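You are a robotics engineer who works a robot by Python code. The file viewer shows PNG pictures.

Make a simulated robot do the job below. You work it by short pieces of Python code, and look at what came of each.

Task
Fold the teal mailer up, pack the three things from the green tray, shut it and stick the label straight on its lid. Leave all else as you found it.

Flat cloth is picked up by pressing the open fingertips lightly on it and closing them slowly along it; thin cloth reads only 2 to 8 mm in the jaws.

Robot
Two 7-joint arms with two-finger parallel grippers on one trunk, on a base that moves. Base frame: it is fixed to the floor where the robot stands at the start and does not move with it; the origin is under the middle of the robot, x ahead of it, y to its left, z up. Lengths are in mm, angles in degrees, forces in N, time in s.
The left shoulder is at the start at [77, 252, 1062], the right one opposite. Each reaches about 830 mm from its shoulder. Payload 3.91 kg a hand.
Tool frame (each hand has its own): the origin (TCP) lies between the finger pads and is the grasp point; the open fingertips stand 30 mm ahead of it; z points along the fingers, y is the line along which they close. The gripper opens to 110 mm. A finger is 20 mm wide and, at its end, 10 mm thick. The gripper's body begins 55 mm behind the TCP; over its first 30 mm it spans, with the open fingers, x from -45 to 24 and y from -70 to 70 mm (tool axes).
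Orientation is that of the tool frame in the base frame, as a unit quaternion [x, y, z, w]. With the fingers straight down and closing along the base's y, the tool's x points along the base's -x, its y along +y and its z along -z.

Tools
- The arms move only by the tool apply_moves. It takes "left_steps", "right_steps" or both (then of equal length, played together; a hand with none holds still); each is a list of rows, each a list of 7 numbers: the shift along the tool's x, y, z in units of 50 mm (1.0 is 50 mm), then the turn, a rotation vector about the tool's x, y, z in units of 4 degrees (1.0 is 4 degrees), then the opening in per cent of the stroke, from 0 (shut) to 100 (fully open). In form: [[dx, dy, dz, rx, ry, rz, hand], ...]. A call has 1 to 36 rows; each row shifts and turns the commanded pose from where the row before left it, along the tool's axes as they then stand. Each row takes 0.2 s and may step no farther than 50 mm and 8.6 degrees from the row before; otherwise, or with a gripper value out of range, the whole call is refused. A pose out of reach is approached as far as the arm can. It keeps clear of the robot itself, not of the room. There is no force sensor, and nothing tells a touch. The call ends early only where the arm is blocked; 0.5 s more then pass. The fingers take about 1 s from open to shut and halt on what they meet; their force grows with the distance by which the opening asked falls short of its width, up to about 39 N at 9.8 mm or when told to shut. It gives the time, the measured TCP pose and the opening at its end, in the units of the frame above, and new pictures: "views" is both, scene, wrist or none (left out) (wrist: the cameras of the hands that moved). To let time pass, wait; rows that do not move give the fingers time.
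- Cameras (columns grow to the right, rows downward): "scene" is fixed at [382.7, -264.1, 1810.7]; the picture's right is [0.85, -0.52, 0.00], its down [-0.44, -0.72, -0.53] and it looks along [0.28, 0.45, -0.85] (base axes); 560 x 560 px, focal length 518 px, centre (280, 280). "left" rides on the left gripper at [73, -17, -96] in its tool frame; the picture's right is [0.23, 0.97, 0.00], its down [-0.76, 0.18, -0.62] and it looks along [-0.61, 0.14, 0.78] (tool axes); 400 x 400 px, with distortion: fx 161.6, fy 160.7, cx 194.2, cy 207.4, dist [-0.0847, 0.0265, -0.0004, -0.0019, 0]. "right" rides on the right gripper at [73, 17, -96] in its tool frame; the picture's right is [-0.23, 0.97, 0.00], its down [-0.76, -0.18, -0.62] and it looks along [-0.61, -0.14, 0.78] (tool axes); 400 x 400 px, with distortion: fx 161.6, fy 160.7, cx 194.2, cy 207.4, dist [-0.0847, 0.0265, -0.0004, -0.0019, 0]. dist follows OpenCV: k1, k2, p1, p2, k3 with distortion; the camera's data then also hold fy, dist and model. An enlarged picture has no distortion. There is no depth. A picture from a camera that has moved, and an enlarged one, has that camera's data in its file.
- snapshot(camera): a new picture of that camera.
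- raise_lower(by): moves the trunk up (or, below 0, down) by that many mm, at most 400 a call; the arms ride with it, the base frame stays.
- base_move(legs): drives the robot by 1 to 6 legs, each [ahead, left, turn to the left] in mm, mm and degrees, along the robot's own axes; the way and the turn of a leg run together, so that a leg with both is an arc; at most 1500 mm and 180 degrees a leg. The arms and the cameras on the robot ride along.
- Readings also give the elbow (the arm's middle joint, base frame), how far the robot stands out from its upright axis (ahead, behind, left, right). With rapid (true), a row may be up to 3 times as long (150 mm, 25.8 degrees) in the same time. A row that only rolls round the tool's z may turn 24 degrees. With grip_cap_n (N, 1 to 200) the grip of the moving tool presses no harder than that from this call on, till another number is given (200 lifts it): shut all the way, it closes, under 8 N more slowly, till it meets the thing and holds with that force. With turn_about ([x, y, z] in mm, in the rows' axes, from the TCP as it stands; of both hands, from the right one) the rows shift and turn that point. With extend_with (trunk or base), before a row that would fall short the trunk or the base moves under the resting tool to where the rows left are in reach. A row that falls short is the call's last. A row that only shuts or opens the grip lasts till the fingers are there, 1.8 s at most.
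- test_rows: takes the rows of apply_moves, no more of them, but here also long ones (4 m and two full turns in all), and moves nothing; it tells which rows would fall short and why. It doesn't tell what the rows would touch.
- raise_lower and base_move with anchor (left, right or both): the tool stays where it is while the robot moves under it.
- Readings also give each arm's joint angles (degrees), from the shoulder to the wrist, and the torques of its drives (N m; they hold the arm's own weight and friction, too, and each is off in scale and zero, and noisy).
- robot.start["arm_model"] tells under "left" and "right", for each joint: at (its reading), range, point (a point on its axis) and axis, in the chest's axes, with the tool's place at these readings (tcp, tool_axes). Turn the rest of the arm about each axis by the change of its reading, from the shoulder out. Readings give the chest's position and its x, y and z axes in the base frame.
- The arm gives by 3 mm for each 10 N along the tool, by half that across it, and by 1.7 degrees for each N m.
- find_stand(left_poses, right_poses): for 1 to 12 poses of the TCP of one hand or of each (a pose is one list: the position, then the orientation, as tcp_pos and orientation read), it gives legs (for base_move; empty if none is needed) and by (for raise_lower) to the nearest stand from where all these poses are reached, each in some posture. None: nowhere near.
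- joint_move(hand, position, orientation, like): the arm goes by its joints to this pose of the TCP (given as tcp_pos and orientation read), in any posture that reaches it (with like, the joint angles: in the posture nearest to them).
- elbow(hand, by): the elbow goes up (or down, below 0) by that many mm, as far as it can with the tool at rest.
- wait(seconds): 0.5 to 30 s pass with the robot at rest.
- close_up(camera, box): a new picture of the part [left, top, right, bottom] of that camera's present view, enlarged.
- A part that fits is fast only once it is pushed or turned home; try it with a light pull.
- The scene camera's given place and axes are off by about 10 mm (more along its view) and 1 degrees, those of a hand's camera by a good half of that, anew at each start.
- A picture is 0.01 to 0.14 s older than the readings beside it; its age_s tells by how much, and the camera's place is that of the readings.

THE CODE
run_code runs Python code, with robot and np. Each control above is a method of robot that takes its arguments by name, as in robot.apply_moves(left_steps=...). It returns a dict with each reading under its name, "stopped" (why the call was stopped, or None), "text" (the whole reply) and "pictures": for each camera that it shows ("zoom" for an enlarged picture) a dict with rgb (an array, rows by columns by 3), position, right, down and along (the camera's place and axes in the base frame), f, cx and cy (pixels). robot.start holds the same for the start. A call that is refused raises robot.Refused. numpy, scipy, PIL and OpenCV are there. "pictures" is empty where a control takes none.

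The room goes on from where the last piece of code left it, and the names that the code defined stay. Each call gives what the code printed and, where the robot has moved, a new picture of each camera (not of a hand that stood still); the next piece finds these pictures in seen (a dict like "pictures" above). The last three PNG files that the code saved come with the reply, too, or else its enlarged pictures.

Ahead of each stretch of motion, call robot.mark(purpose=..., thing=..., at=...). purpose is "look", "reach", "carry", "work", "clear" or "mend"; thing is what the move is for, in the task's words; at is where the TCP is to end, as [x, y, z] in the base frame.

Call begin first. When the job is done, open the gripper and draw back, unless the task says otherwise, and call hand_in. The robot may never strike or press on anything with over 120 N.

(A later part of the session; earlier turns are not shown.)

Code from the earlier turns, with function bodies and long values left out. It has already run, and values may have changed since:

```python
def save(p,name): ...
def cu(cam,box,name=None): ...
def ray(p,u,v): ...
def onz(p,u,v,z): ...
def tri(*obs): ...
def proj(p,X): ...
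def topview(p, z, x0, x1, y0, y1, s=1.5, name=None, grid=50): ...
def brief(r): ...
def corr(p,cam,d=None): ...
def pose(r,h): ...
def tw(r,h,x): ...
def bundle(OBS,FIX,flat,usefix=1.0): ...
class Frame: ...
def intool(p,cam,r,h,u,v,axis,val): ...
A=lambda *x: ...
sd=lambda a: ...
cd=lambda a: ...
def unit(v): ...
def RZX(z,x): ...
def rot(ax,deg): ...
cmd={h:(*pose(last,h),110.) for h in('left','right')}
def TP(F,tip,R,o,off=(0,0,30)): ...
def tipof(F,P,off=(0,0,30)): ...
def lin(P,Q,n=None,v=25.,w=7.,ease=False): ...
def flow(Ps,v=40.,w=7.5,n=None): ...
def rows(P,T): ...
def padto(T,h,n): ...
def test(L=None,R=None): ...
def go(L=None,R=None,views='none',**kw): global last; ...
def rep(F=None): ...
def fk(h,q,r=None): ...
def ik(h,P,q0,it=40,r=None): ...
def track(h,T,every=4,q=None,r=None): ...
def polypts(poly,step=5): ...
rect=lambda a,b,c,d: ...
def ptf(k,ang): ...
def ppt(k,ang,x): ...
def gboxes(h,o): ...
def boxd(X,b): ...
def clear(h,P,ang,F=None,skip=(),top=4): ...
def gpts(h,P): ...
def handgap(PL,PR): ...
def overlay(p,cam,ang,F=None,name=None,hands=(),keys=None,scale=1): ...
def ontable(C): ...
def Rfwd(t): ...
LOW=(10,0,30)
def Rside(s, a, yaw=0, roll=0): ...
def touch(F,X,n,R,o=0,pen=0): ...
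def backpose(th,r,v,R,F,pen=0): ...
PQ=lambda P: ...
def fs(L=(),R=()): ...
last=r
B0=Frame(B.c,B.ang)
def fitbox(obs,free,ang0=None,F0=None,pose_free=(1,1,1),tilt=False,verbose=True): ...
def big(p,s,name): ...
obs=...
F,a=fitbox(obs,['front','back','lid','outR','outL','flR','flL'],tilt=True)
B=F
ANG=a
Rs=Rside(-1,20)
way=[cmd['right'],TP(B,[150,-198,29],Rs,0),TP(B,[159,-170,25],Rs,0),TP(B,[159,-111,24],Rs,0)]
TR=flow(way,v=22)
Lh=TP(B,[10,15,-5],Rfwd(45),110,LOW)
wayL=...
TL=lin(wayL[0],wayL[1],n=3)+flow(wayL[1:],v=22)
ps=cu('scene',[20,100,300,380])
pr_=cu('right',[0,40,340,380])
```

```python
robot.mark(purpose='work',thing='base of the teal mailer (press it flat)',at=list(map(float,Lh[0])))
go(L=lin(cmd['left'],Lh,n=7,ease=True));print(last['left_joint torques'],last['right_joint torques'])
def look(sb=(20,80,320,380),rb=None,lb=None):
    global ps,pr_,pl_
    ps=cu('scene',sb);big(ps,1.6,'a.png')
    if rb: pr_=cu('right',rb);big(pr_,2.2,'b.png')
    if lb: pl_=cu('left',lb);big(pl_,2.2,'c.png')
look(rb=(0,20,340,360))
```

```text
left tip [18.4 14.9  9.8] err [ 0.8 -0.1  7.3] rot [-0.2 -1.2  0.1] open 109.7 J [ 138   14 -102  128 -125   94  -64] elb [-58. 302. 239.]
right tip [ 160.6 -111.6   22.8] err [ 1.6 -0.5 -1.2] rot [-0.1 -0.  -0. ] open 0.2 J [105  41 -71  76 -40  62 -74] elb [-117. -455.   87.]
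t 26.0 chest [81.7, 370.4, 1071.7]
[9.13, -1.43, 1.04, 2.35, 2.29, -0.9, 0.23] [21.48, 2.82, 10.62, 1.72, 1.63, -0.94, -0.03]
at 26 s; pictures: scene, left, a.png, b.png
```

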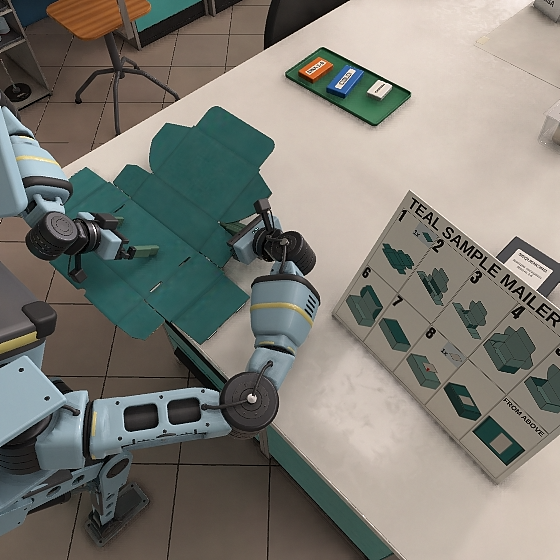

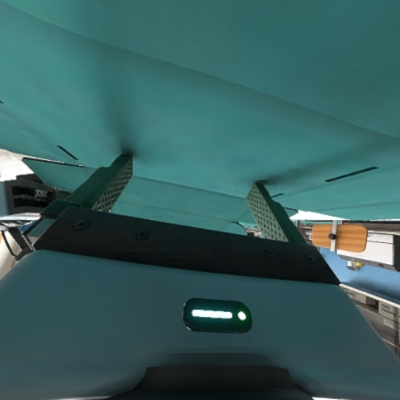

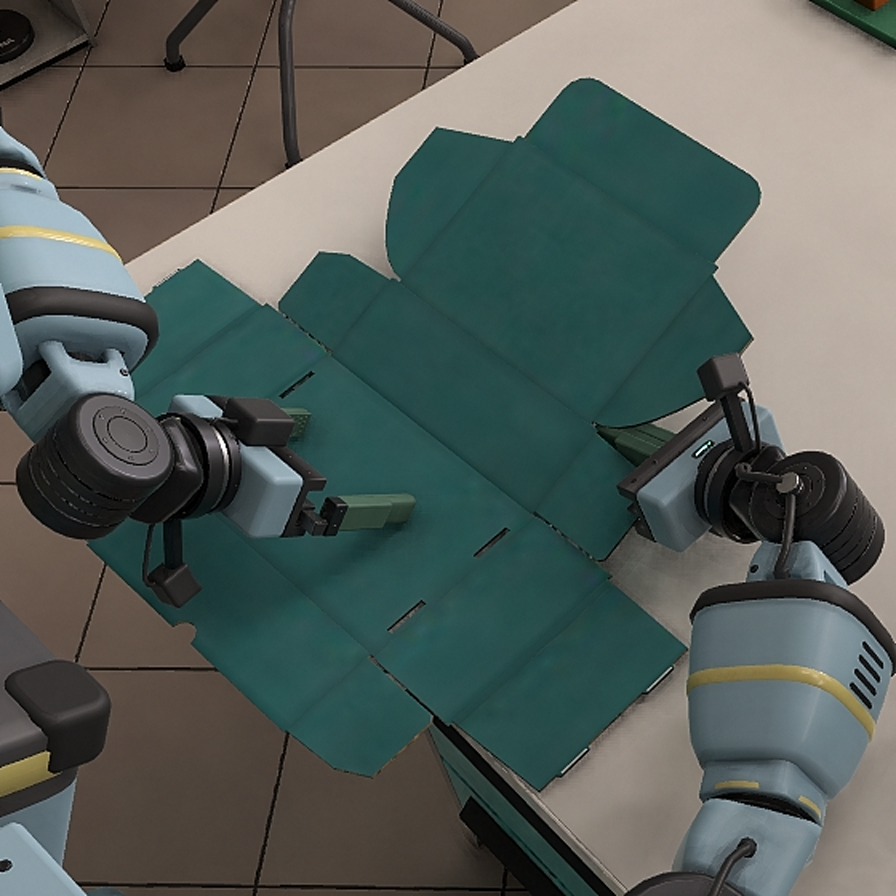

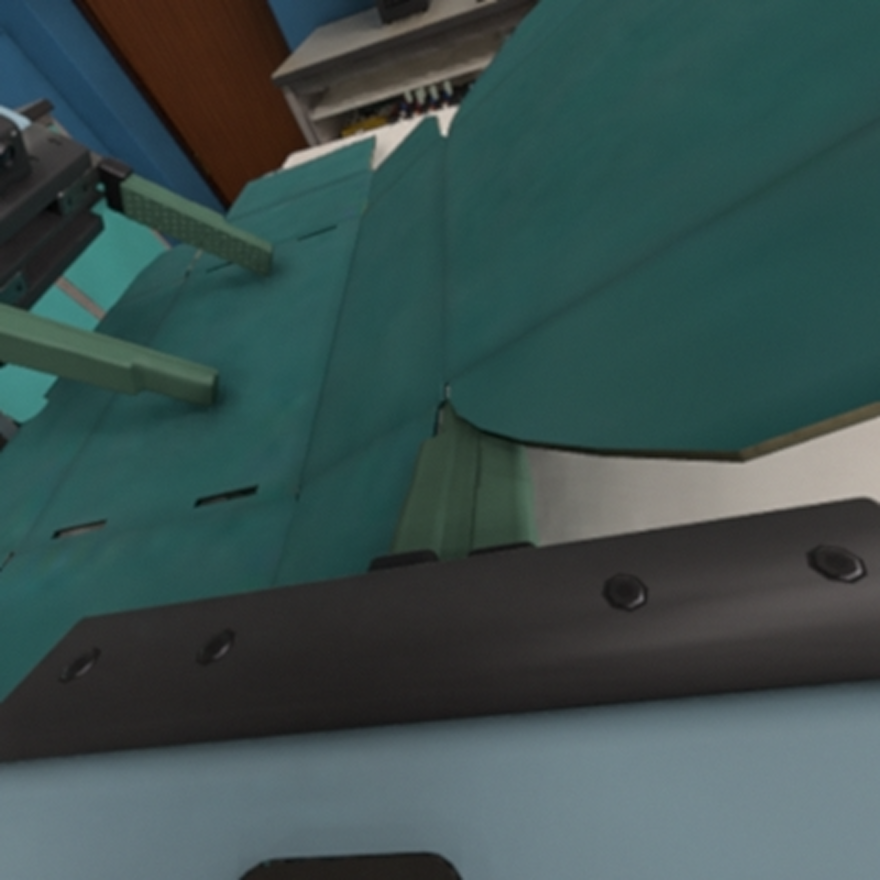

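```python
obs=[('scene',ps,1.6,dict(A=(407,616),B=(493,542),D=(297,385),E=(372,657),L=(535,514),M=(331,354),R=(611,577),G2=(686,649),G=(541,790),Q=(752,340),U=(199,260),S1=(319,253),QL=(437,128),QL2=(394,179),N=(186,625),TR=(718,268),K=(374,777),K2=(333,770),I2=(269,304))),
('right',pr_,2.2,dict(A=(80,528),B=(226,495),L=(297,494),Q2=(742,455),D=(317,233),U=(375,137)))]
F,a=fitbox(obs,['front','back','lid','outR','outL','flR','flL'],tilt=True)
B=F;ANG=a
print(tipof(F,(*pose(last,'left'),0),LOW),tipof(F,(*pose(last,'right'),0)),clear('right',(*pose(last,'right'),0),a))
def wrench(h,r,r0):
    """force on the hand (world), from the change of torque between two readings near the same pose"""
    p,R,pts,axs=fk(h,r[h+'_joint angles'],r);tip=p+R.apply([0,0,30]);J=np.cross(axs,tip-pts)/1000
    return np.linalg.lstsq(J,-(A(r[h+'_joint torques'])-A(r0[h+'_joint torques'])),rcond=None)[0]
r_press=last
```

```text
s A 0.5; s B 1.4; s D 0.5; s E 2.0; s L 1.0; s M 1.0; s R 0.6; s G2 0.8; s G 1.8; s Q 1.6; s U 1.2; s S1 0.6; s QL 0.5; s QL2 1.2; s N 3.1; s TR 0.8; s K 1.5; s K2 2.1; s I2 1.6; r A 2.2; r B 2.1; r L 1.8; r Q2 1.0; r D 1.7; r U 0.8; 
frame in TF [57.8  6.7  0. ] yaw 4.01 dz,pitch,roll [0.5 2.6 0. ] {'front': -1.5, 'back': 21.2, 'lid': -3.0, 'outR': -0.3, 'outL': -0.8, 'flR': 12.0, 'flL': -0.1}
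[10.91 12.65  2.62] [ 159.88 -114.     22.77] [(0.6, 'fing-1', 'beR'), (0.7, 'tip-1', 'flR'), (1.4, 'fing-1', 'flR'), (1.4, 'tip-1', 'back')]
at 26 s; pictures: none, as the robot has not moved
```

```python
def backpose(th,r,v,R,F,pen=0):
    n=A(-sd(th),0,cd(th));e=A(cd(th),0,sd(th));return touch(F,A(76,v,-1.5)+e*r-n*1.5,n,R,0,pen)
ths=np.array([27,33,40,48,56,64,72,80,88,95,102,108,113,117,120])
TR=[backpose(th,np.interp(th,[25,45,70,120],[84,75,69,67]),np.interp(th,[25,60,120],[-112,-109,-110]),Rside(-1,np.interp(th,[25,60,120],[20,12,16]),np.interp(th,[25,70,120],[0,-8,-4])),B,1) for th in ths]
for th,P in zip(ths,TR): print(th,tipof(B,P).round(0),clear('right',P,{'back':th},skip=[('tip','back'),('tip','lid')]),handgap(cmd['left'],P))
print(test(R=TR))
```

```text
27 [ 156. -112.   24.] [(-4.3, 'fing+1', 'flR'), (-4.1, 'tip-1', 'flR'), (-1.8, 'tip+1', 'flR'), (-1.2, 'fing-1', 'beR')] (137.1, 'tip-1')
33 [ 151. -111.   31.] [(-2.3, 'tip-1', 'flR'), (-2.2, 'fing+1', 'flR'), (-1.9, 'fing-1', 'beR'), (-1.1, 'tip+1', 'flR')] (133.4, 'tip-1')
40 [ 144. -111.   37.] [(-2.6, 'fing-1', 'beR'), (-0.6, 'tip-1', 'flR'), (-0.0, 'tip-1', 'beR'), (0.4, 'fing-1', 'flR')] (128.4, 'tip-1')
48 [ 136. -110.   44.] [(-2.7, 'fing-1', 'beR'), (-0.6, 'tip-1', 'beR'), (1.2, 'tip-1', 'flR'), (3.2, 'fing-1', 'flR')] (122.5, 'tip-1')
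56 [ 128. -109.   50.] [(-2.2, 'fing-1', 'beR'), (-0.3, 'tip-1', 'beR'), (2.2, 'tip-1', 'flR'), (3.1, 'car-1', 'beR')] (117.0, 'tip-1')
64 [ 119. -109.   56.] [(-1.8, 'fing-1', 'beR'), (-0.2, 'tip-1', 'beR'), (3.0, 'tip-1', 'flR'), (3.5, 'car-1', 'beR')] (111.4, 'tip-1')
72 [ 110. -109.   60.] [(-1.5, 'fing-1', 'beR'), (-0.0, 'tip-1', 'beR'), (3.0, 'tip-1', 'flR'), (4.4, 'car-1', 'beR')] (106.0, 'tip-1')
80 [ 100. -109.   64.] [(-1.5, 'fing-1', 'beR'), (0.1, 'tip-1', 'beR'), (1.9, 'tip-1', 'flR'), (5.3, 'fing-1', 'flR')] (100.9, 'tip-1')
88 [  89. -109.   66.] [(-2.3, 'fing-1', 'beR'), (-0.2, 'tip-1', 'beR'), (0.8, 'tip-1', 'flR'), (4.3, 'fing-1', 'flR')] (95.5, 'tip-1')
95 [  81. -110.   67.] [(-2.4, 'fing-1', 'beR'), (-0.7, 'tip-1', 'beR'), (0.7, 'tip-1', 'flR'), (3.2, 'fing-1', 'flR')] (91.3, 'tip-1')
102 [  74. -110.   67.] [(-1.2, 'fing-1', 'beR'), (-0.6, 'tip-1', 'beR'), (2.7, 'tip-1', 'flR'), (3.2, 'fing-1', 'flR')] (86.8, 'tip-1')
108 [  67. -110.   67.] [(-0.8, 'tip-1', 'beR'), (-0.2, 'fing-1', 'beR'), (4.4, 'tip-1', 'flR'), (4.8, 'fing-1', 'flR')] (82.4, 'tip-1')
113 [  62. -110.   66.] [(-0.5, 'tip-1', 'beR'), (0.2, 'fing-1', 'beR'), (5.6, 'tip-1', 'flR'), (6.6, 'fing-1', 'flR')] (78.8, 'tip-1')
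117 [  58. -110.   64.] [(-0.4, 'tip-1', 'beR'), (0.3, 'fing-1', 'beR'), (6.4, 'tip-1', 'flR'), (7.9, 'fing-1', 'flR')] (75.9, 'tip-1')
120 [  54. -110.   63.] [(-0.7, 'tip-1', 'beR'), (0.3, 'fing-1', 'beR'), (6.9, 'tip-1', 'flR'), (7.8, 'tip+1', 'beR')] (73.7, 'tip-1')
every row is in reach
at 26 s; pictures: scene
```

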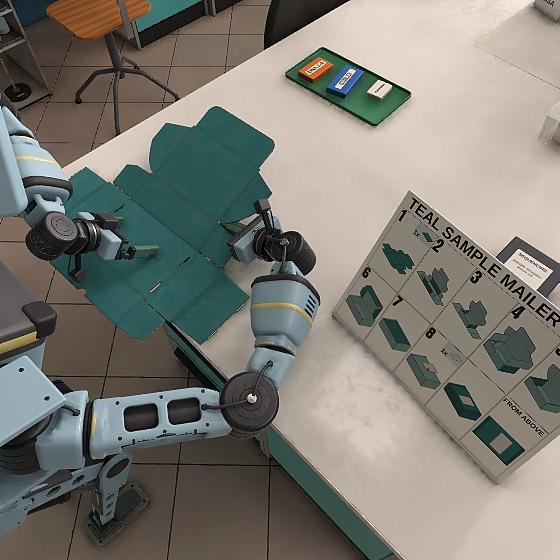

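```python
Lh2=(cmd['left'][0]+A(0,0,-3),cmd['left'][1],110.)
robot.mark(purpose='work',thing='back wall of the teal mailer (fold up)',at=list(map(float,TR[-1][0])))
go(L=lin(cmd['left'],Lh2,n=2),R=TR[:7]);print(last['left_joint torques'],last['right_joint torques'])
look(rb=(0,20,340,360))
```

```text
left tip [15.9 11.6  7.4] err [-1.1 -1.2  7.9] rot [-0.  -1.2  0. ] open 109.8 J [ 137   14 -102  129 -126   94  -64] elb [-59. 297. 237.]
right tip [ 112.6 -110.1   64.2] err [ 2.5 -0.9  4.4] rot [-0.2 -0.2 -0.3] open 0.2 J [102  44 -66  82 -34  66 -76] elb [-131. -467.   78.]
t 27.8 chest [82.1, 370.7, 1071.8]
[9.73, -0.54, 1.04, 1.11, 1.93, -0.83, 0.29] [16.56, 1.81, 7.41, 3.26, 1.23, 0.61, -0.05]
at 28 s; pictures: scene, right, a.png, b.png
```

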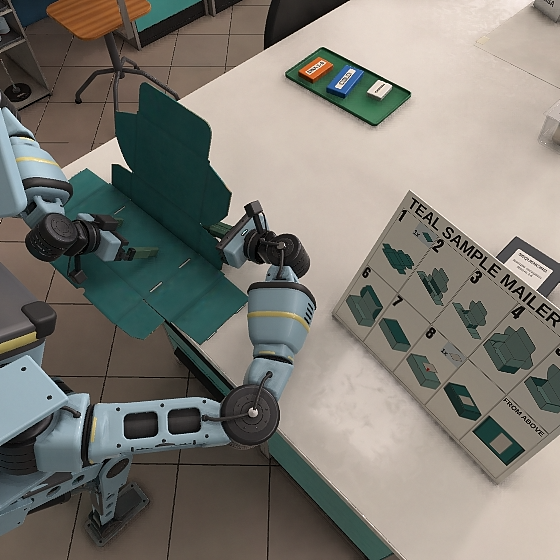

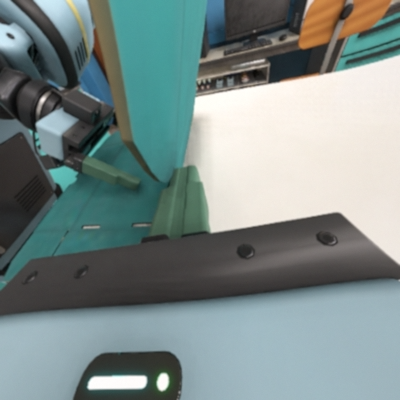

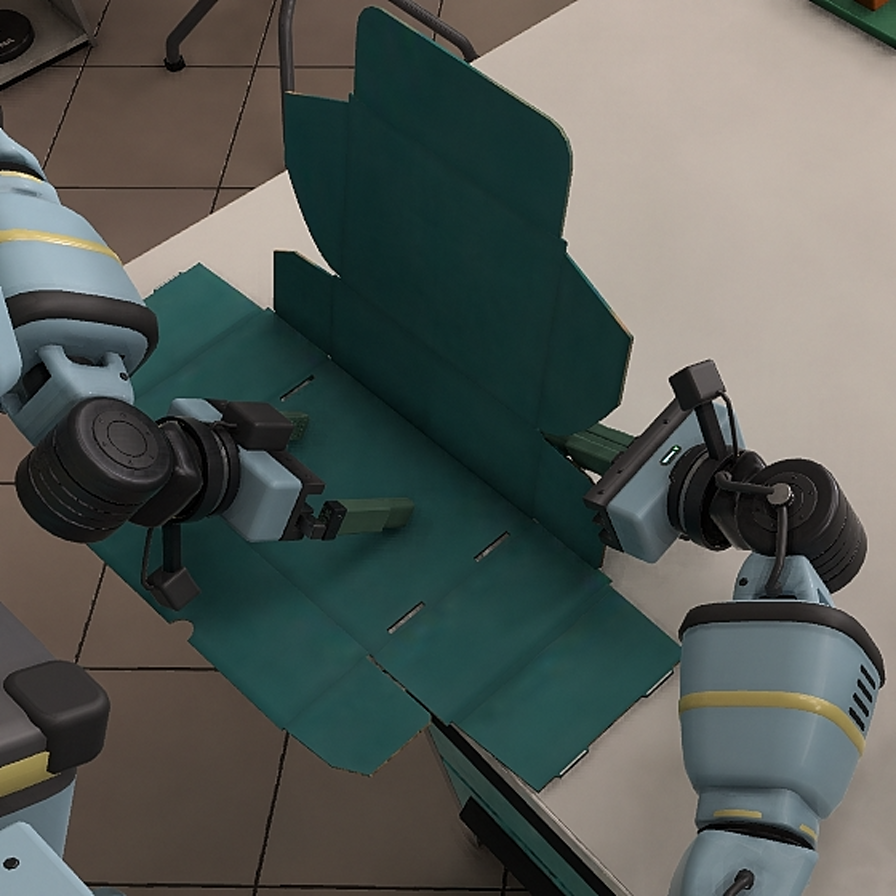

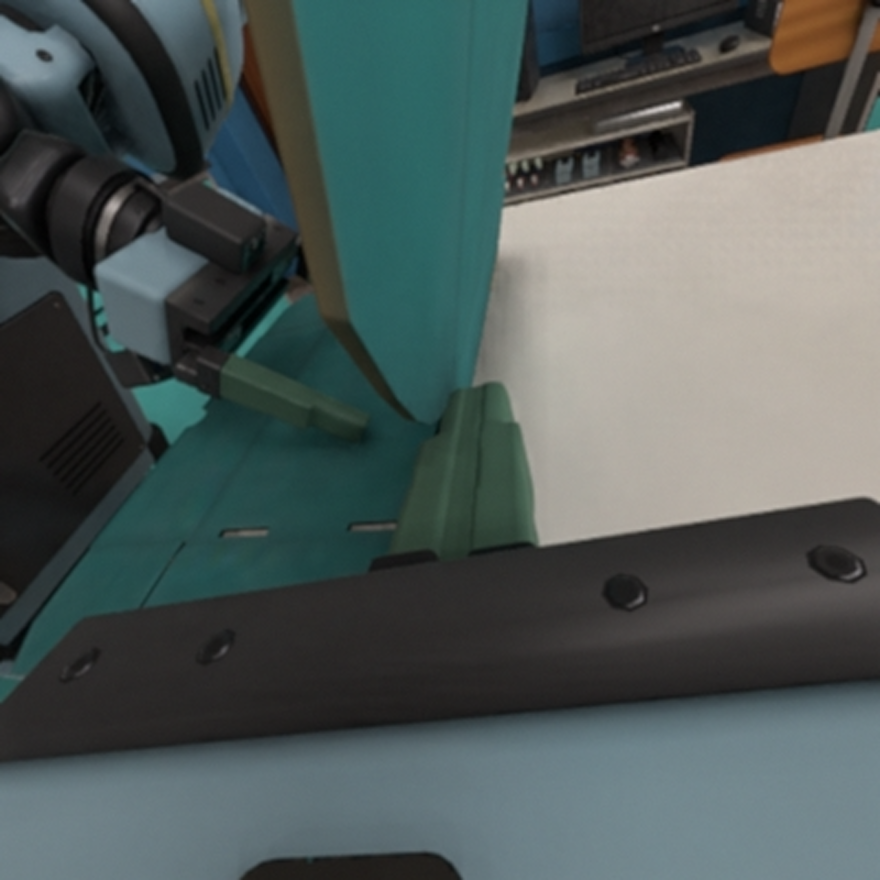

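```python
go(R=TR[7:]);print(last['left_joint torques'],last['right_joint torques'])
look(sb=(0,60,300,360),rb=(0,20,340,360))
```

```text
left tip [16.1 11.   7.4] err [-0.9 -1.8  7.9] rot [-0.  -1.2  0. ] open 109.8 J [ 137   14 -102  128 -126   94  -64] elb [-58. 299. 238.]
right tip [  57.8 -108.8   66. ] err [3.3 1.2 2.5] rot [ 0.2 -0.3 -0. ] open 0.2 J [101  54 -67 101 -36  55 -69] elb [-166. -511.   89.]
t 29.9 chest [81.3, 371.4, 1072.4]
[9.42, -0.48, 0.83, 0.94, 1.87, -0.9, 0.28] [14.27, 3.83, 8.11, 2.34, 1.11, 0.52, -0.05]
at 30 s; pictures: scene, right, a.png, b.png
```

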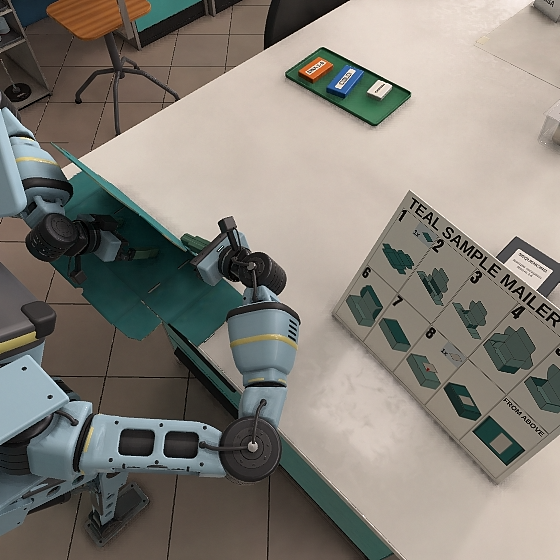

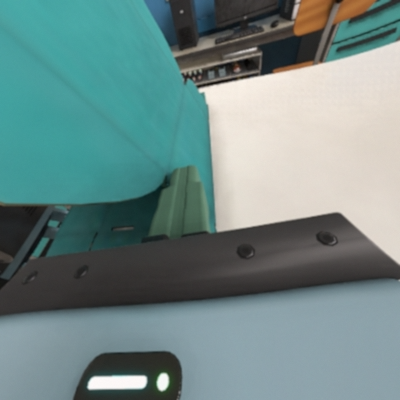

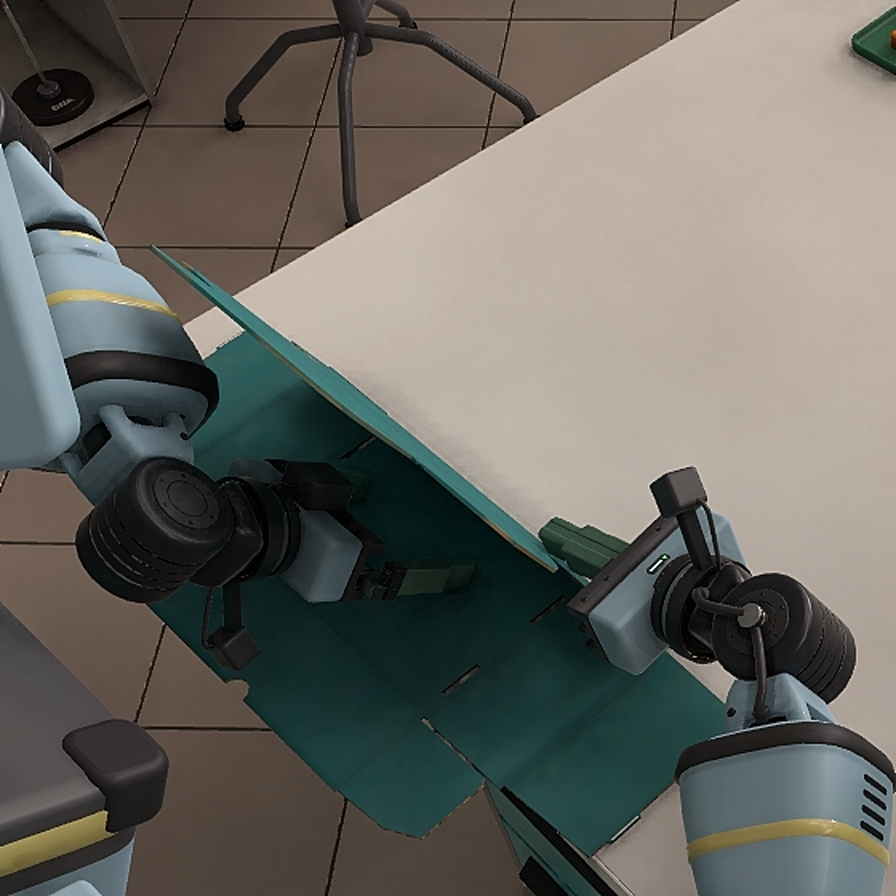

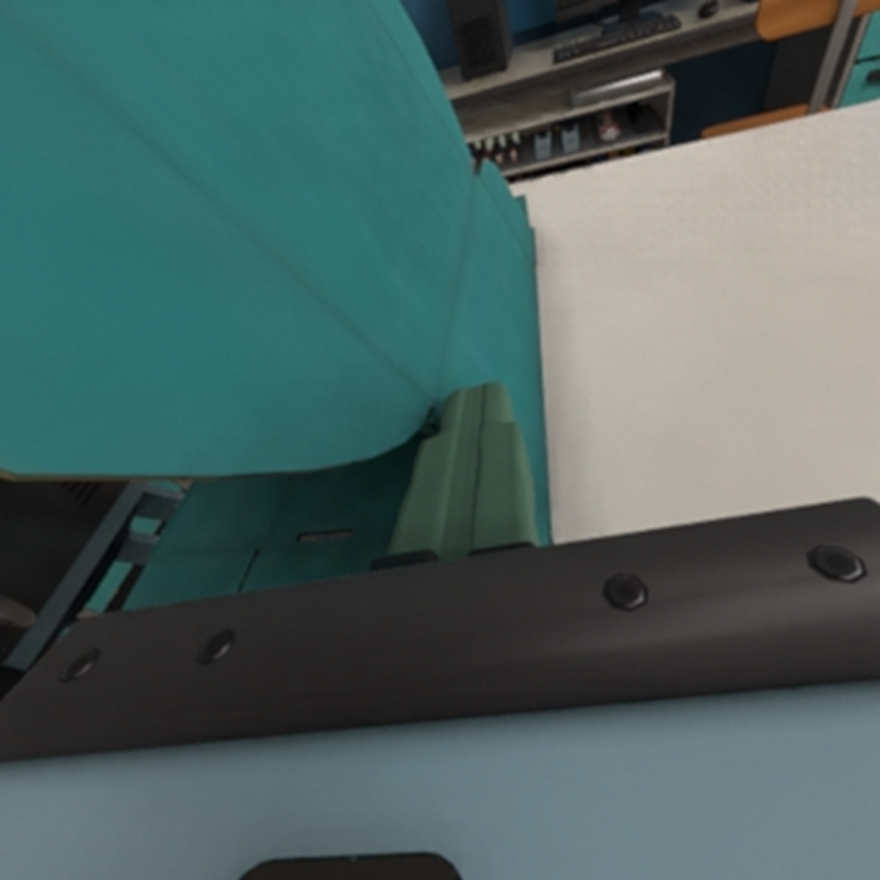

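```python
obs=[('scene',ps,1.6,{'A':(462,679),'E':(424,718),'G':(597,857),'N':(241,682),'K':(424,837),'K2':(385,830),'Q':(497,528),'Q2':(556,571),('tuck',368,96):(153,246)}),
('right',pr_,2.2,dict(A=(326,536),E=(259,549),U=(525,197)))]
F,a=fitbox(obs,['front','back','lid','flR'],{'back':115})
B=F;ANG=a
overlay(ps,'scene',a,F,name='c.png',scale=1.6);
Tb=[backpose(th,67,-110,Rside(-1,15,-5),B,0) for th in(112,104,96,88,80)]
robot.mark(purpose='clear',thing='back wall of the teal mailer',at=list(map(float,Tb[-1][0])))
go(R=Tb);print(last['left_joint torques'],last['right_joint torques'])
look(sb=(0,60,300,360),rb=(0,20,340,360))
```

```text
s A 0.3; s E 1.6; s G 4.6; s N 2.4; s K 0.6; s K2 2.0; s Q 15.0; s Q2 0.7; s ('tuck', 368, 96) 0.4; r A 1.6; r E 1.3; r U 3.5; 
frame in TF [56.   5.6  0. ] yaw 3.14 dz,pitch,roll [ 0. -0.  0.] {'back': 99.4, 'front': -2.5, 'lid': 18.4, 'flR': 13.1}
left tip [17.7 12.3  7.4] err [-1.  -1.7  7.9] rot [ 0.  -1.2  0. ] open 109.8 J [ 137   14 -102  128 -126   94  -64] elb [-61. 299. 238.]
right tip [  99.9 -108.4   64.4] err [-0.7  1.5  2.1] rot [ 0.1 -0.   0.1] open 0.2 J [102  48 -66  90 -36  60 -72] elb [-139. -490.   85.]
t 31.3 chest [81.2, 371.4, 1072.4]
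[9.49, -0.44, 0.83, 1.02, 1.7, -1.06, 0.24] [15.46, 2.74, 7.8, 2.04, 0.72, -0.14, -0.03]
at 31 s; pictures: scene, right, c.png, a.png, b.png
```

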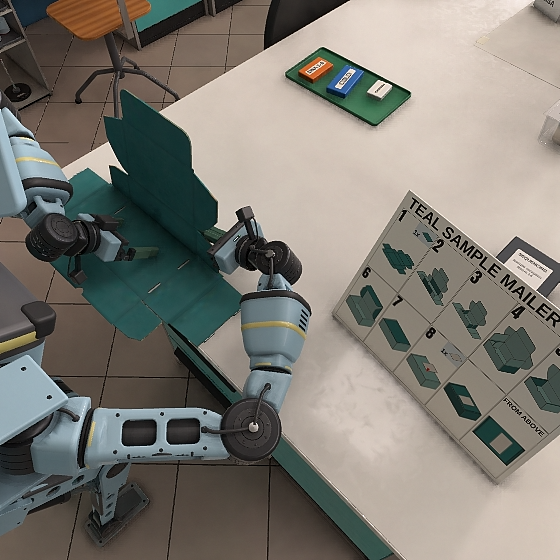

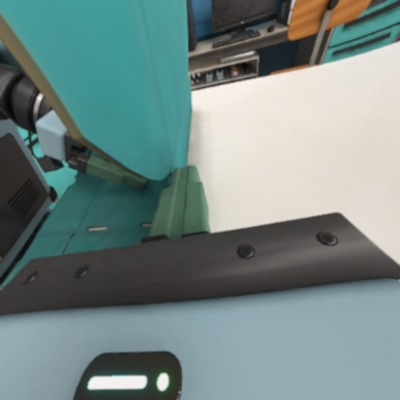

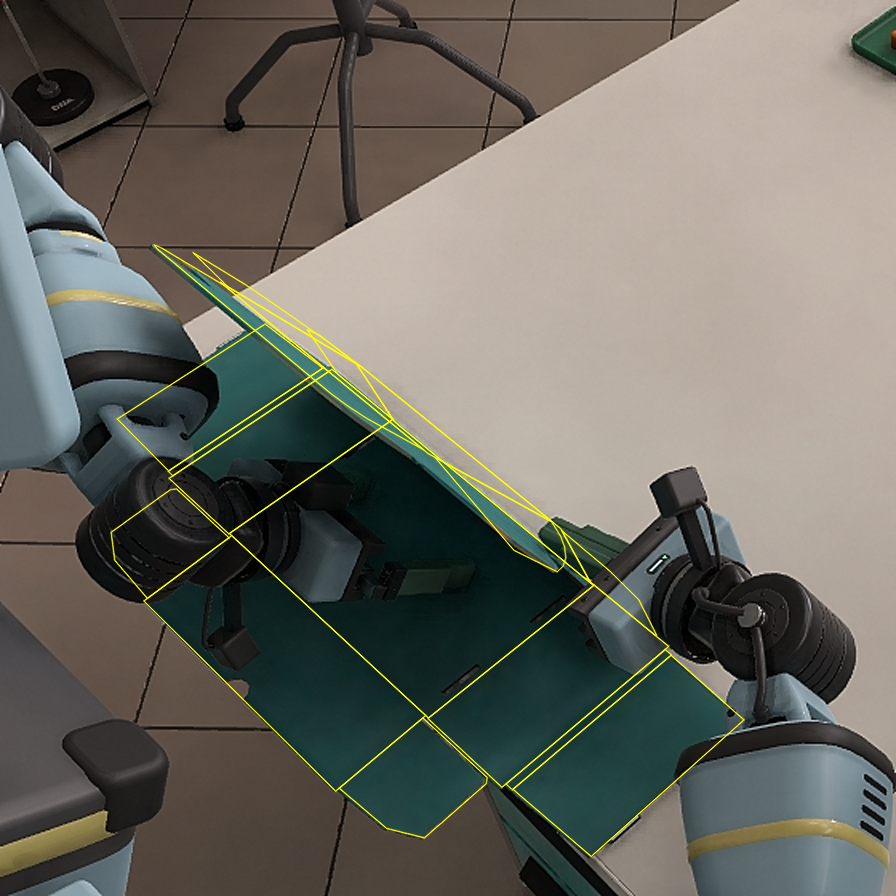

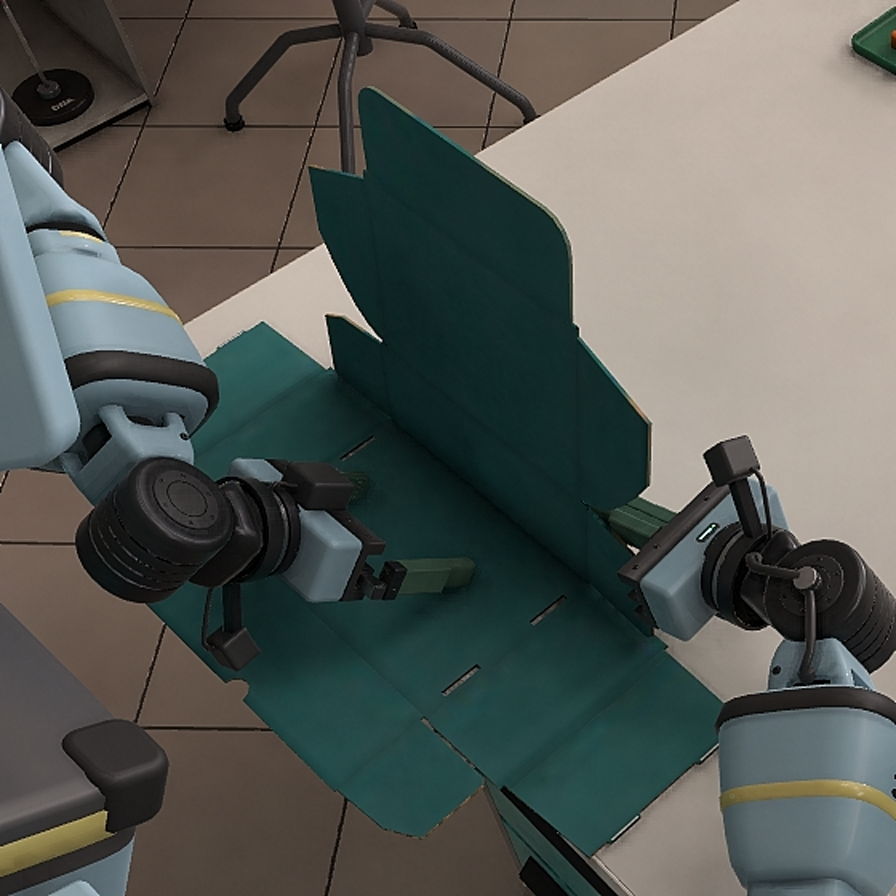

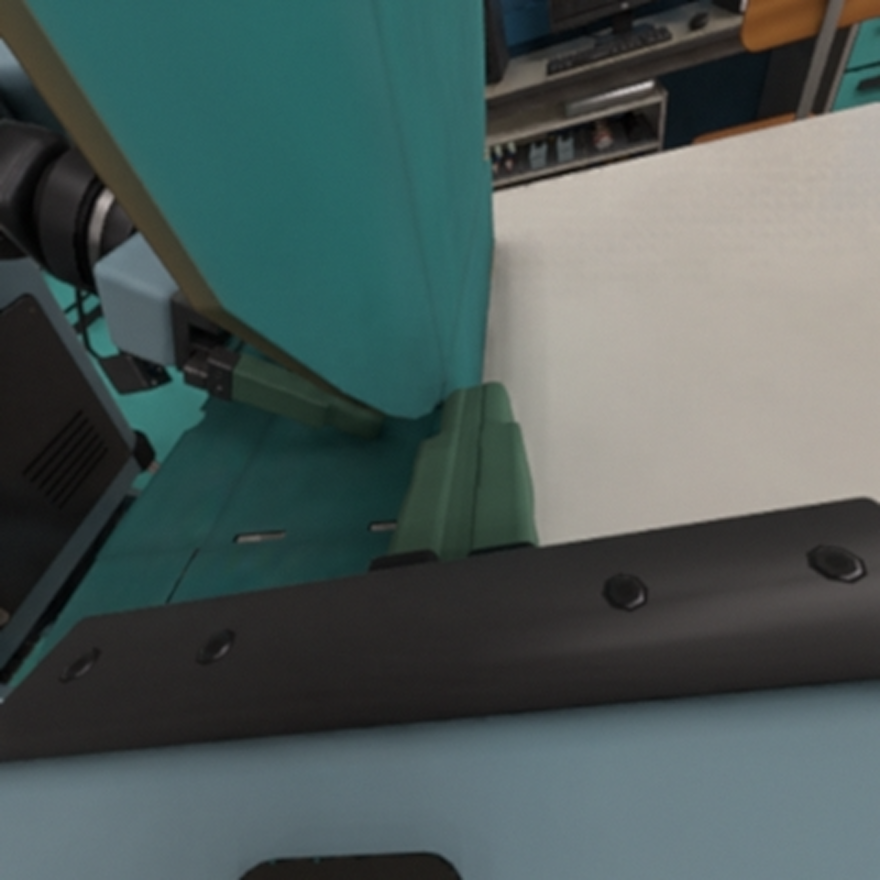

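```python
obs=[('scene',ps,1.6,{'A':(462,679),'B':(548,610),'D':(358,447),'E':(424,718),'G':(597,857),'N':(241,682),'K':(424,837),'K2':(385,830),'Q':(650,423),'Q2':(650,486),'QL':(309,166),'QL2':(316,221),'TR':(577,327),'U':(263,321),'S':(339,316),'S1':(327,315),'I2':(331,369),'R':(667,646),'BL':(375,338)}),
('right',pr_,2.2,dict(A=(260,538),E=(196,550),Q2=(210,308)))]
F,a=fitbox(obs,['front','back','lid','flR','flL','beL'],{'back':80})
B=F;ANG=a
overlay(ps,'scene',a,F,name='c.png',scale=1.6);
print(clear('right',(*pose(last,'right'),0),a))
big(cu('right',[140,140,220,220]),2,'a.png');big(cu('scene',[185,210,245,270]),1.4,'b.png')
```

```text
s A 0.3; s B 0.9; s D 1.6; s E 1.0; s G 4.4; s N 2.0; s K 0.7; s K2 1.8; s Q 0.6; s Q2 1.1; s QL 0.7; s QL2 5.8; s TR 0.6; s U 1.8; s S 3.0; s S1 0.9; s I2 0.9; s R 0.6; s BL 5.0; r A 0.7; r E 0.7; r Q2 0.1; 
frame in TF [55.4  5.2  0. ] yaw 3.21 dz,pitch,roll [0. 0. 0.] {'back': 81.7, 'front': -1.8, 'lid': -2.9, 'flR': 0.0, 'flL': -1.5, 'beL': -1.9}
[(-0.3, 'fing-1', 'beR'), (1.7, 'tip-1', 'back'), (1.7, 'tip-1', 'lid'), (2.5, 'tip-1', 'flR')]
at 31 s; pictures: c.png, a.png, b.png
```

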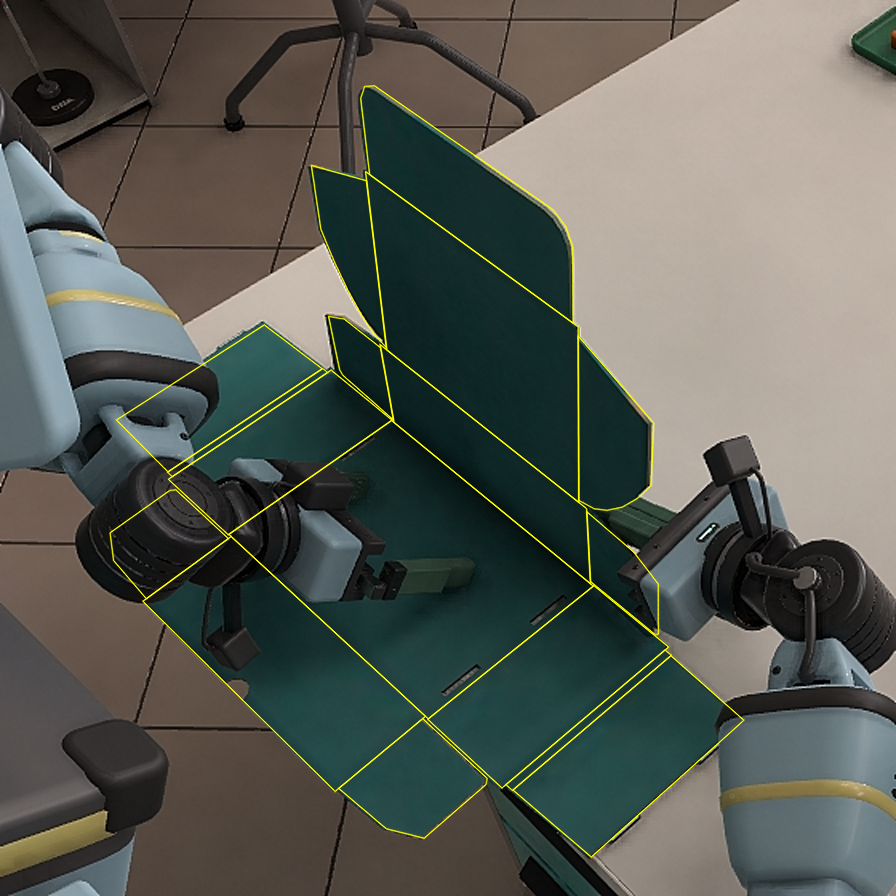

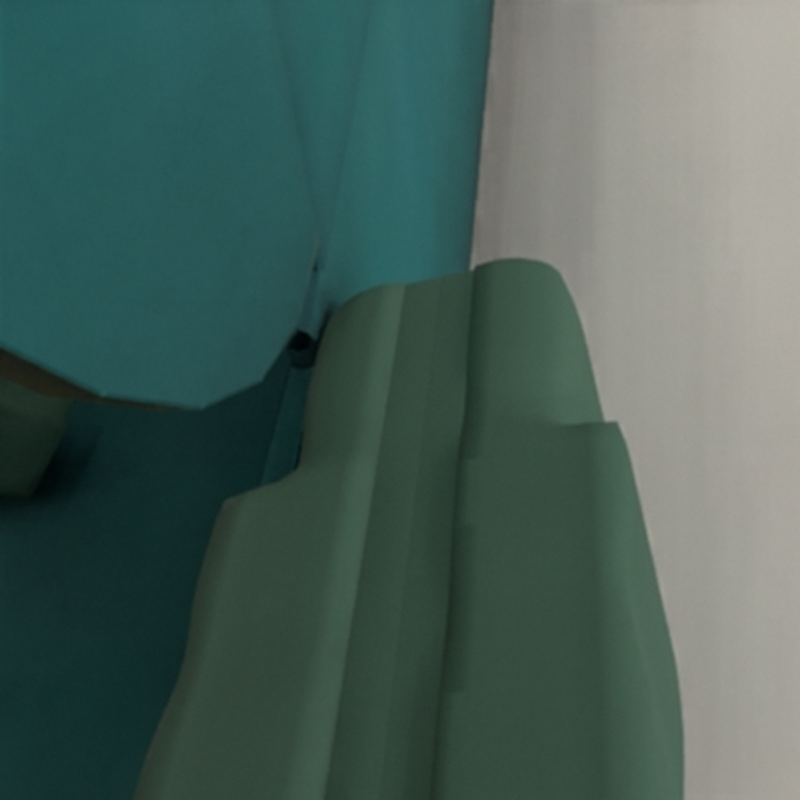

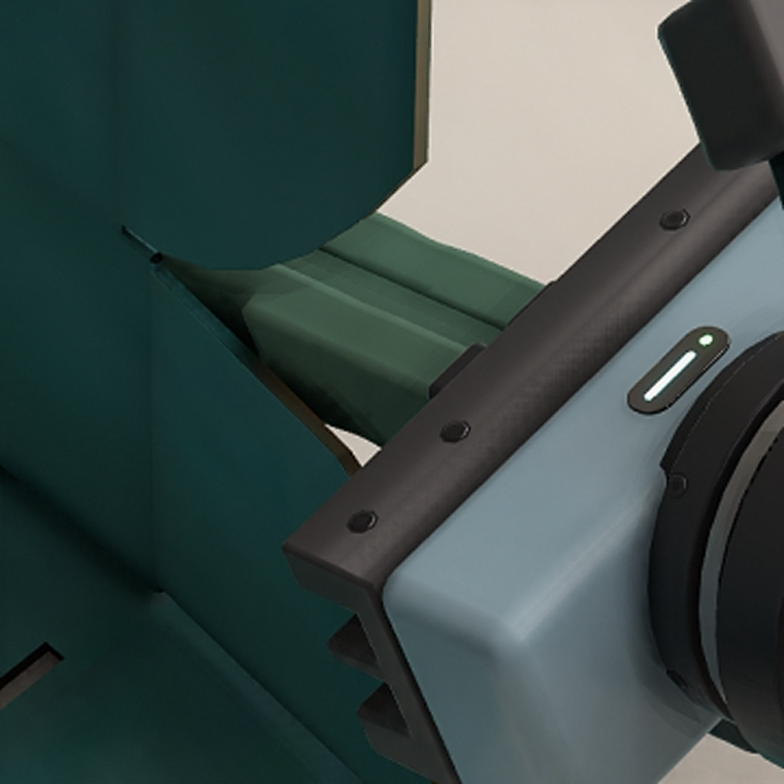

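```python
ths=[88,98,108,117,124,128,129]
T1=[backpose(th,67,-110,Rside(-1,15,-5),B,1) for th in ths]
for th,P in zip(ths,T1): print(th,tipof(B,P).round(0),clear('right',P,{'back':th},skip=[('tip','back'),('tip','lid')]),clear('left',cmd['left'],{'back':th-3},skip=[('tip','base'),('tip','table'),('fing','base'),('cam','front'),('fing','table')],top=1))
T2=[backpose(th,r,v,Rside(-1,15,-5),B,0) for th,r,v in((122,67,-110),(112,67,-110),(101,67,-110),(90,66,-112),(78,62,-120),(70,56,-135))]
print(test(R=T1+T2))
robot.mark(purpose='work',thing='back wall of the teal mailer (over-bend the crease)',at=list(map(float,T1[-1][0])))
go(R=T1);pmax=cu('scene',(0,60,300,360));big(pmax,1.6,'c.png')
robot.mark(purpose='reach',thing='right back ear of the teal mailer',at=list(map(float,T2[-1][0])))
go(R=T2)
look(sb=(0,60,300,360),rb=(0,20,340,360))
```

```text
88 [  89. -110.   65.] [(-3.2, 'fing-1', 'beR'), (-0.4, 'tip-1', 'beR'), (1.8, 'tip-1', 'flR'), (4.8, 'fing-1', 'flR')] [(34.3, 'fing+1', 'outL')]
98 [  78. -110.   66.] [(-2.4, 'fing-1', 'beR'), (-0.9, 'tip-1', 'beR'), (1.9, 'tip-1', 'flR'), (3.4, 'fing-1', 'flR')] [(34.3, 'fing+1', 'outL')]
108 [  67. -110.   66.] [(-0.7, 'tip-1', 'beR'), (-0.4, 'fing-1', 'beR'), (4.5, 'tip-1', 'flR'), (5.1, 'fing-1', 'flR')] [(34.3, 'fing+1', 'outL')]
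117 [  58. -110.   64.] [(-0.3, 'tip-1', 'beR'), (0.7, 'fing-1', 'beR'), (6.4, 'tip-1', 'flR'), (8.1, 'tip+1', 'beR')] [(33.1, 'body2', 'lid')]
124 [  50. -110.   62.] [(-0.7, 'tip-1', 'beR'), (0.9, 'fing-1', 'beR'), (7.4, 'tip-1', 'flR'), (7.5, 'tip+1', 'beR')] [(14.2, 'body2', 'lid')]
128 [  46. -110.   60.] [(-0.2, 'tip-1', 'beR'), (1.2, 'fing-1', 'beR'), (7.1, 'tip+1', 'beR'), (7.8, 'tip-1', 'flR')] [(3.3, 'body2', 'lid')]
129 [  45. -110.   59.] [(-0.3, 'tip-1', 'beR'), (1.3, 'fing-1', 'beR'), (7.0, 'tip+1', 'beR'), (7.8, 'tip-1', 'flR')] [(0.6, 'body2', 'lid')]
every row is in reach
left tip [18.3 12.6  7.4] err [-1.1 -1.6  7.9] rot [-0.  -1.2 -0.1] open 109.8 J [ 137   14 -102  128 -126   94  -64] elb [-56. 300. 239.]
right tip [  45.9 -107.3   60.7] err [0.9 2.7 1.1] rot [ 0.4 -0.2 -0.2] open 0.2 J [ 99  56 -67 104 -36  53 -70] elb [-172. -523.   87.]
t 32.9 chest [80.8, 372.3, 1074.5]
left tip [19.9 13.9  6.9] err [ 0.5 -0.4  7.4] rot [ 0.  -1.2  0. ] open 109.8 J [ 137   14 -102  128 -126   94  -64] elb [-56. 300. 239.]
right tip [ 110.2 -133.8   44.7] err [ 1.5  1.2 -1.6] rot [ 0.1 -0.   0.1] open 0.2 J [100  49 -67  85 -34  64 -77] elb [-143. -488.   83.]
t 35.4 chest [80.7, 371.9, 1074.6]
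at 35 s; pictures: scene, right, c.png, a.png, b.png
```

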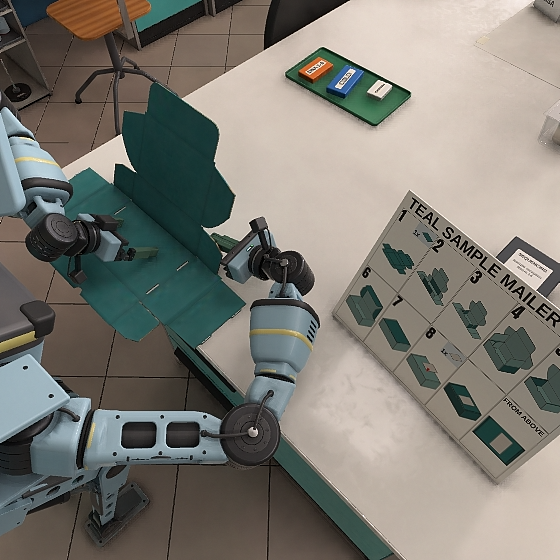

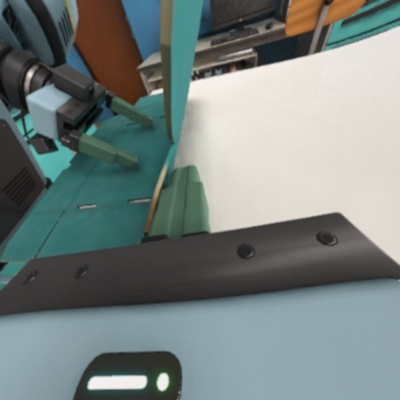

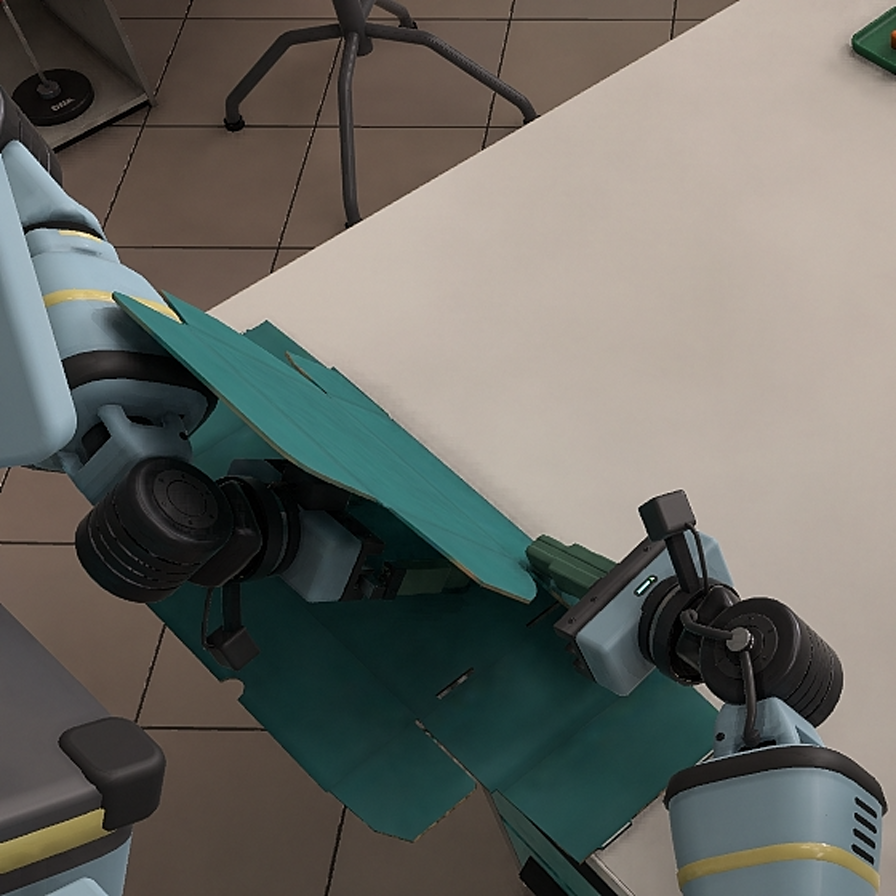

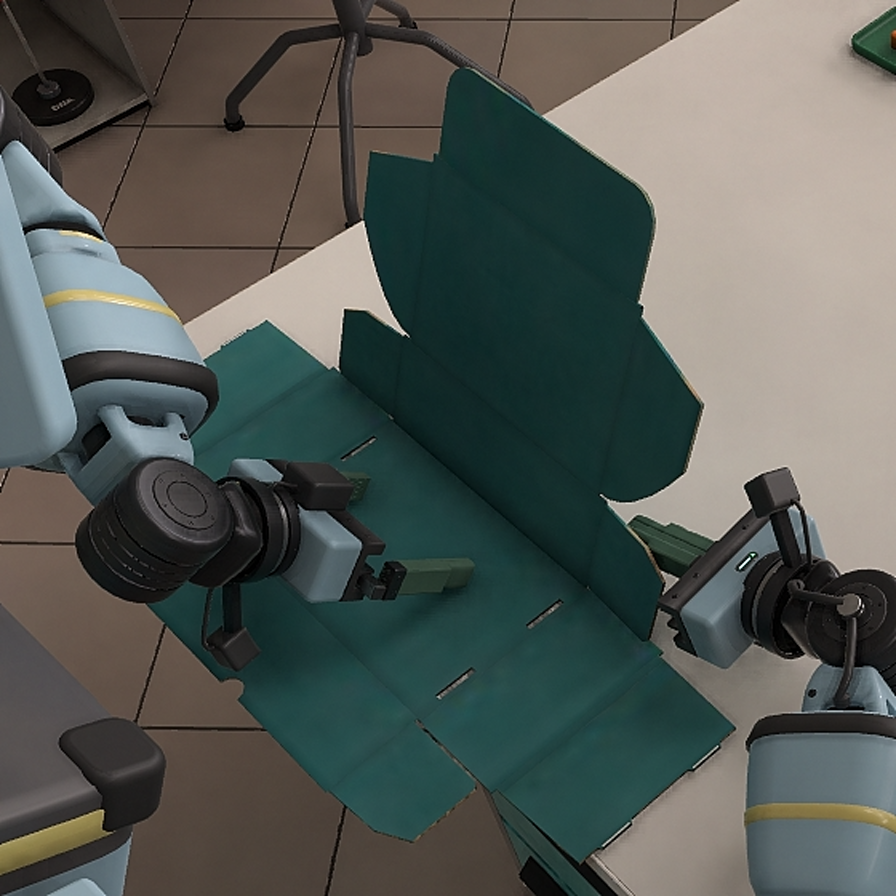

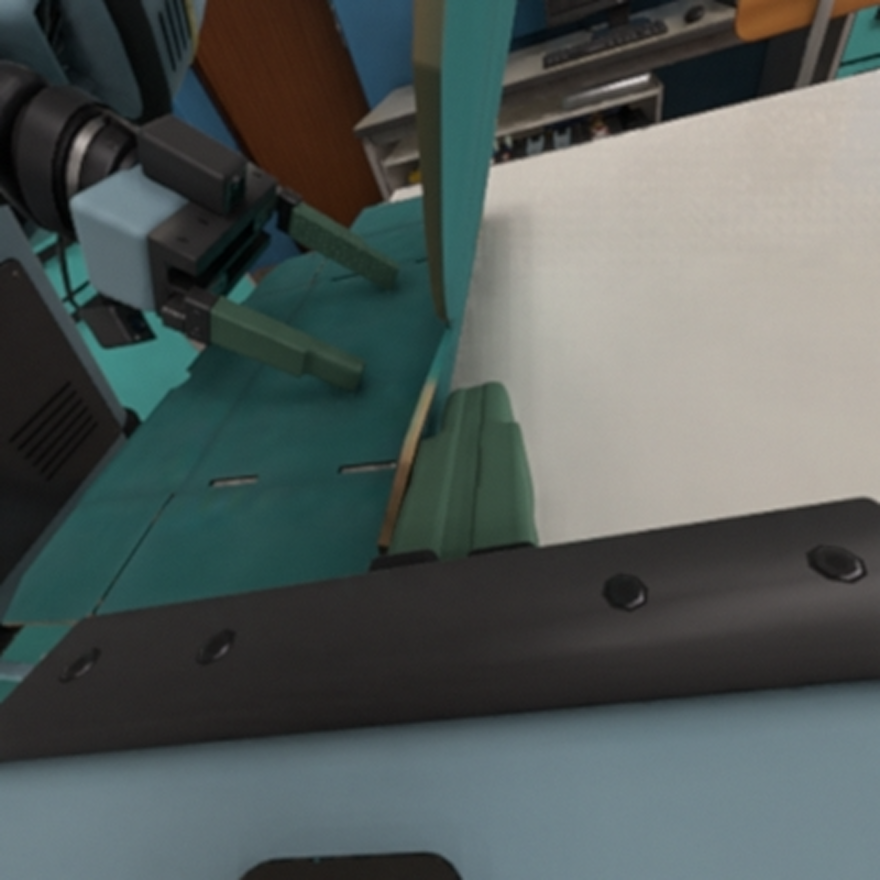

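```python
obs=[('scene',ps,1.6,{'A':(456,683),'B':(546,613),'D':(360,447),'E':(417,720),'G':(584,863),'G2':(735,728),'N':(238,682),'K':(413,841),'K2':(375,833),'Q':(702,404),'Q2':(686,473),'QL':(371,151),'TR':(642,305),'TL':(437,154),'U':(267,320),'S':(365,310),'S1':(345,310),'I2':(335,368),'R':(662,652),'P':(662,583),'P2':(650,549),'P0':(649,639),'L':(588,587),'M':(393,417)}),
('right',pr_,2.2,dict(A=(234,482),E=(173,494),Q2=(428,65)))]
F,a=fitbox(obs,['front','back','lid','flR','flL','beL','beR'],{'back':65})
B=F;ANG=a
overlay(ps,'scene',a,F,name='a.png',scale=1.6);
print(clear('right',(*pose(last,'right'),0),a))
obs=[('scene',pmax,1.6,{'Q':(480,582),'Q2':(531,601),'QL':(163,291),'TR':(378,500),'S1':(286,352),('tuck',368,96):(114,293)})]
F2,a2=fitbox(obs,['back','lid','flR'],{'back':120},pose_free=(0,0,0))
overlay(pmax,'scene',a2,F2,name='b.png',scale=1.6);
print(last['right_joint torques'])
```

```text
s A 0.6; s B 0.9; s D 1.5; s E 0.8; s G 3.3; s G2 0.8; s N 1.2; s K 0.3; s K2 1.7; s Q 0.7; s Q2 1.0; s QL 0.3; s TR 0.9; s TL 0.3; s U 1.3; s S 1.2; s S1 0.4; s I2 1.2; s R 0.3; s P 2.8; s P2 2.2; s P0 1.9; s L 1.1; s M 2.6; r A 1.6; r E 0.8; r Q2 1.5; 
frame in TF [53.4  5.5  0. ] yaw 1.95 dz,pitch,roll [0. 0. 0.] {'back': 65.4, 'front': -3.1, 'lid': -0.1, 'flR': 1.1, 'flL': 0.5, 'beL': 0.8, 'beR': 2.7}
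[(-1.0, 'fing-1', 'beR'), (2.3, 'tip-1', 'beR'), (11.3, 'tip+1', 'beR'), (12.3, 'fing+1', 'beR')]
s Q 1.0; s Q2 1.2; s QL 2.0; s TR 2.4; s S1 1.5; s ('tuck', 368, 96) 2.0; 
frame in TF [53.4  5.5  0. ] yaw 1.87 dz,pitch,roll [ 0. -0.  0.] {'back': 122.4, 'lid': -3.1, 'flR': 1.1}
[15.73, 3.45, 9.33, 1.47, 0.68, -0.1, 0.03]
at 35 s; pictures: a.png, b.png
```

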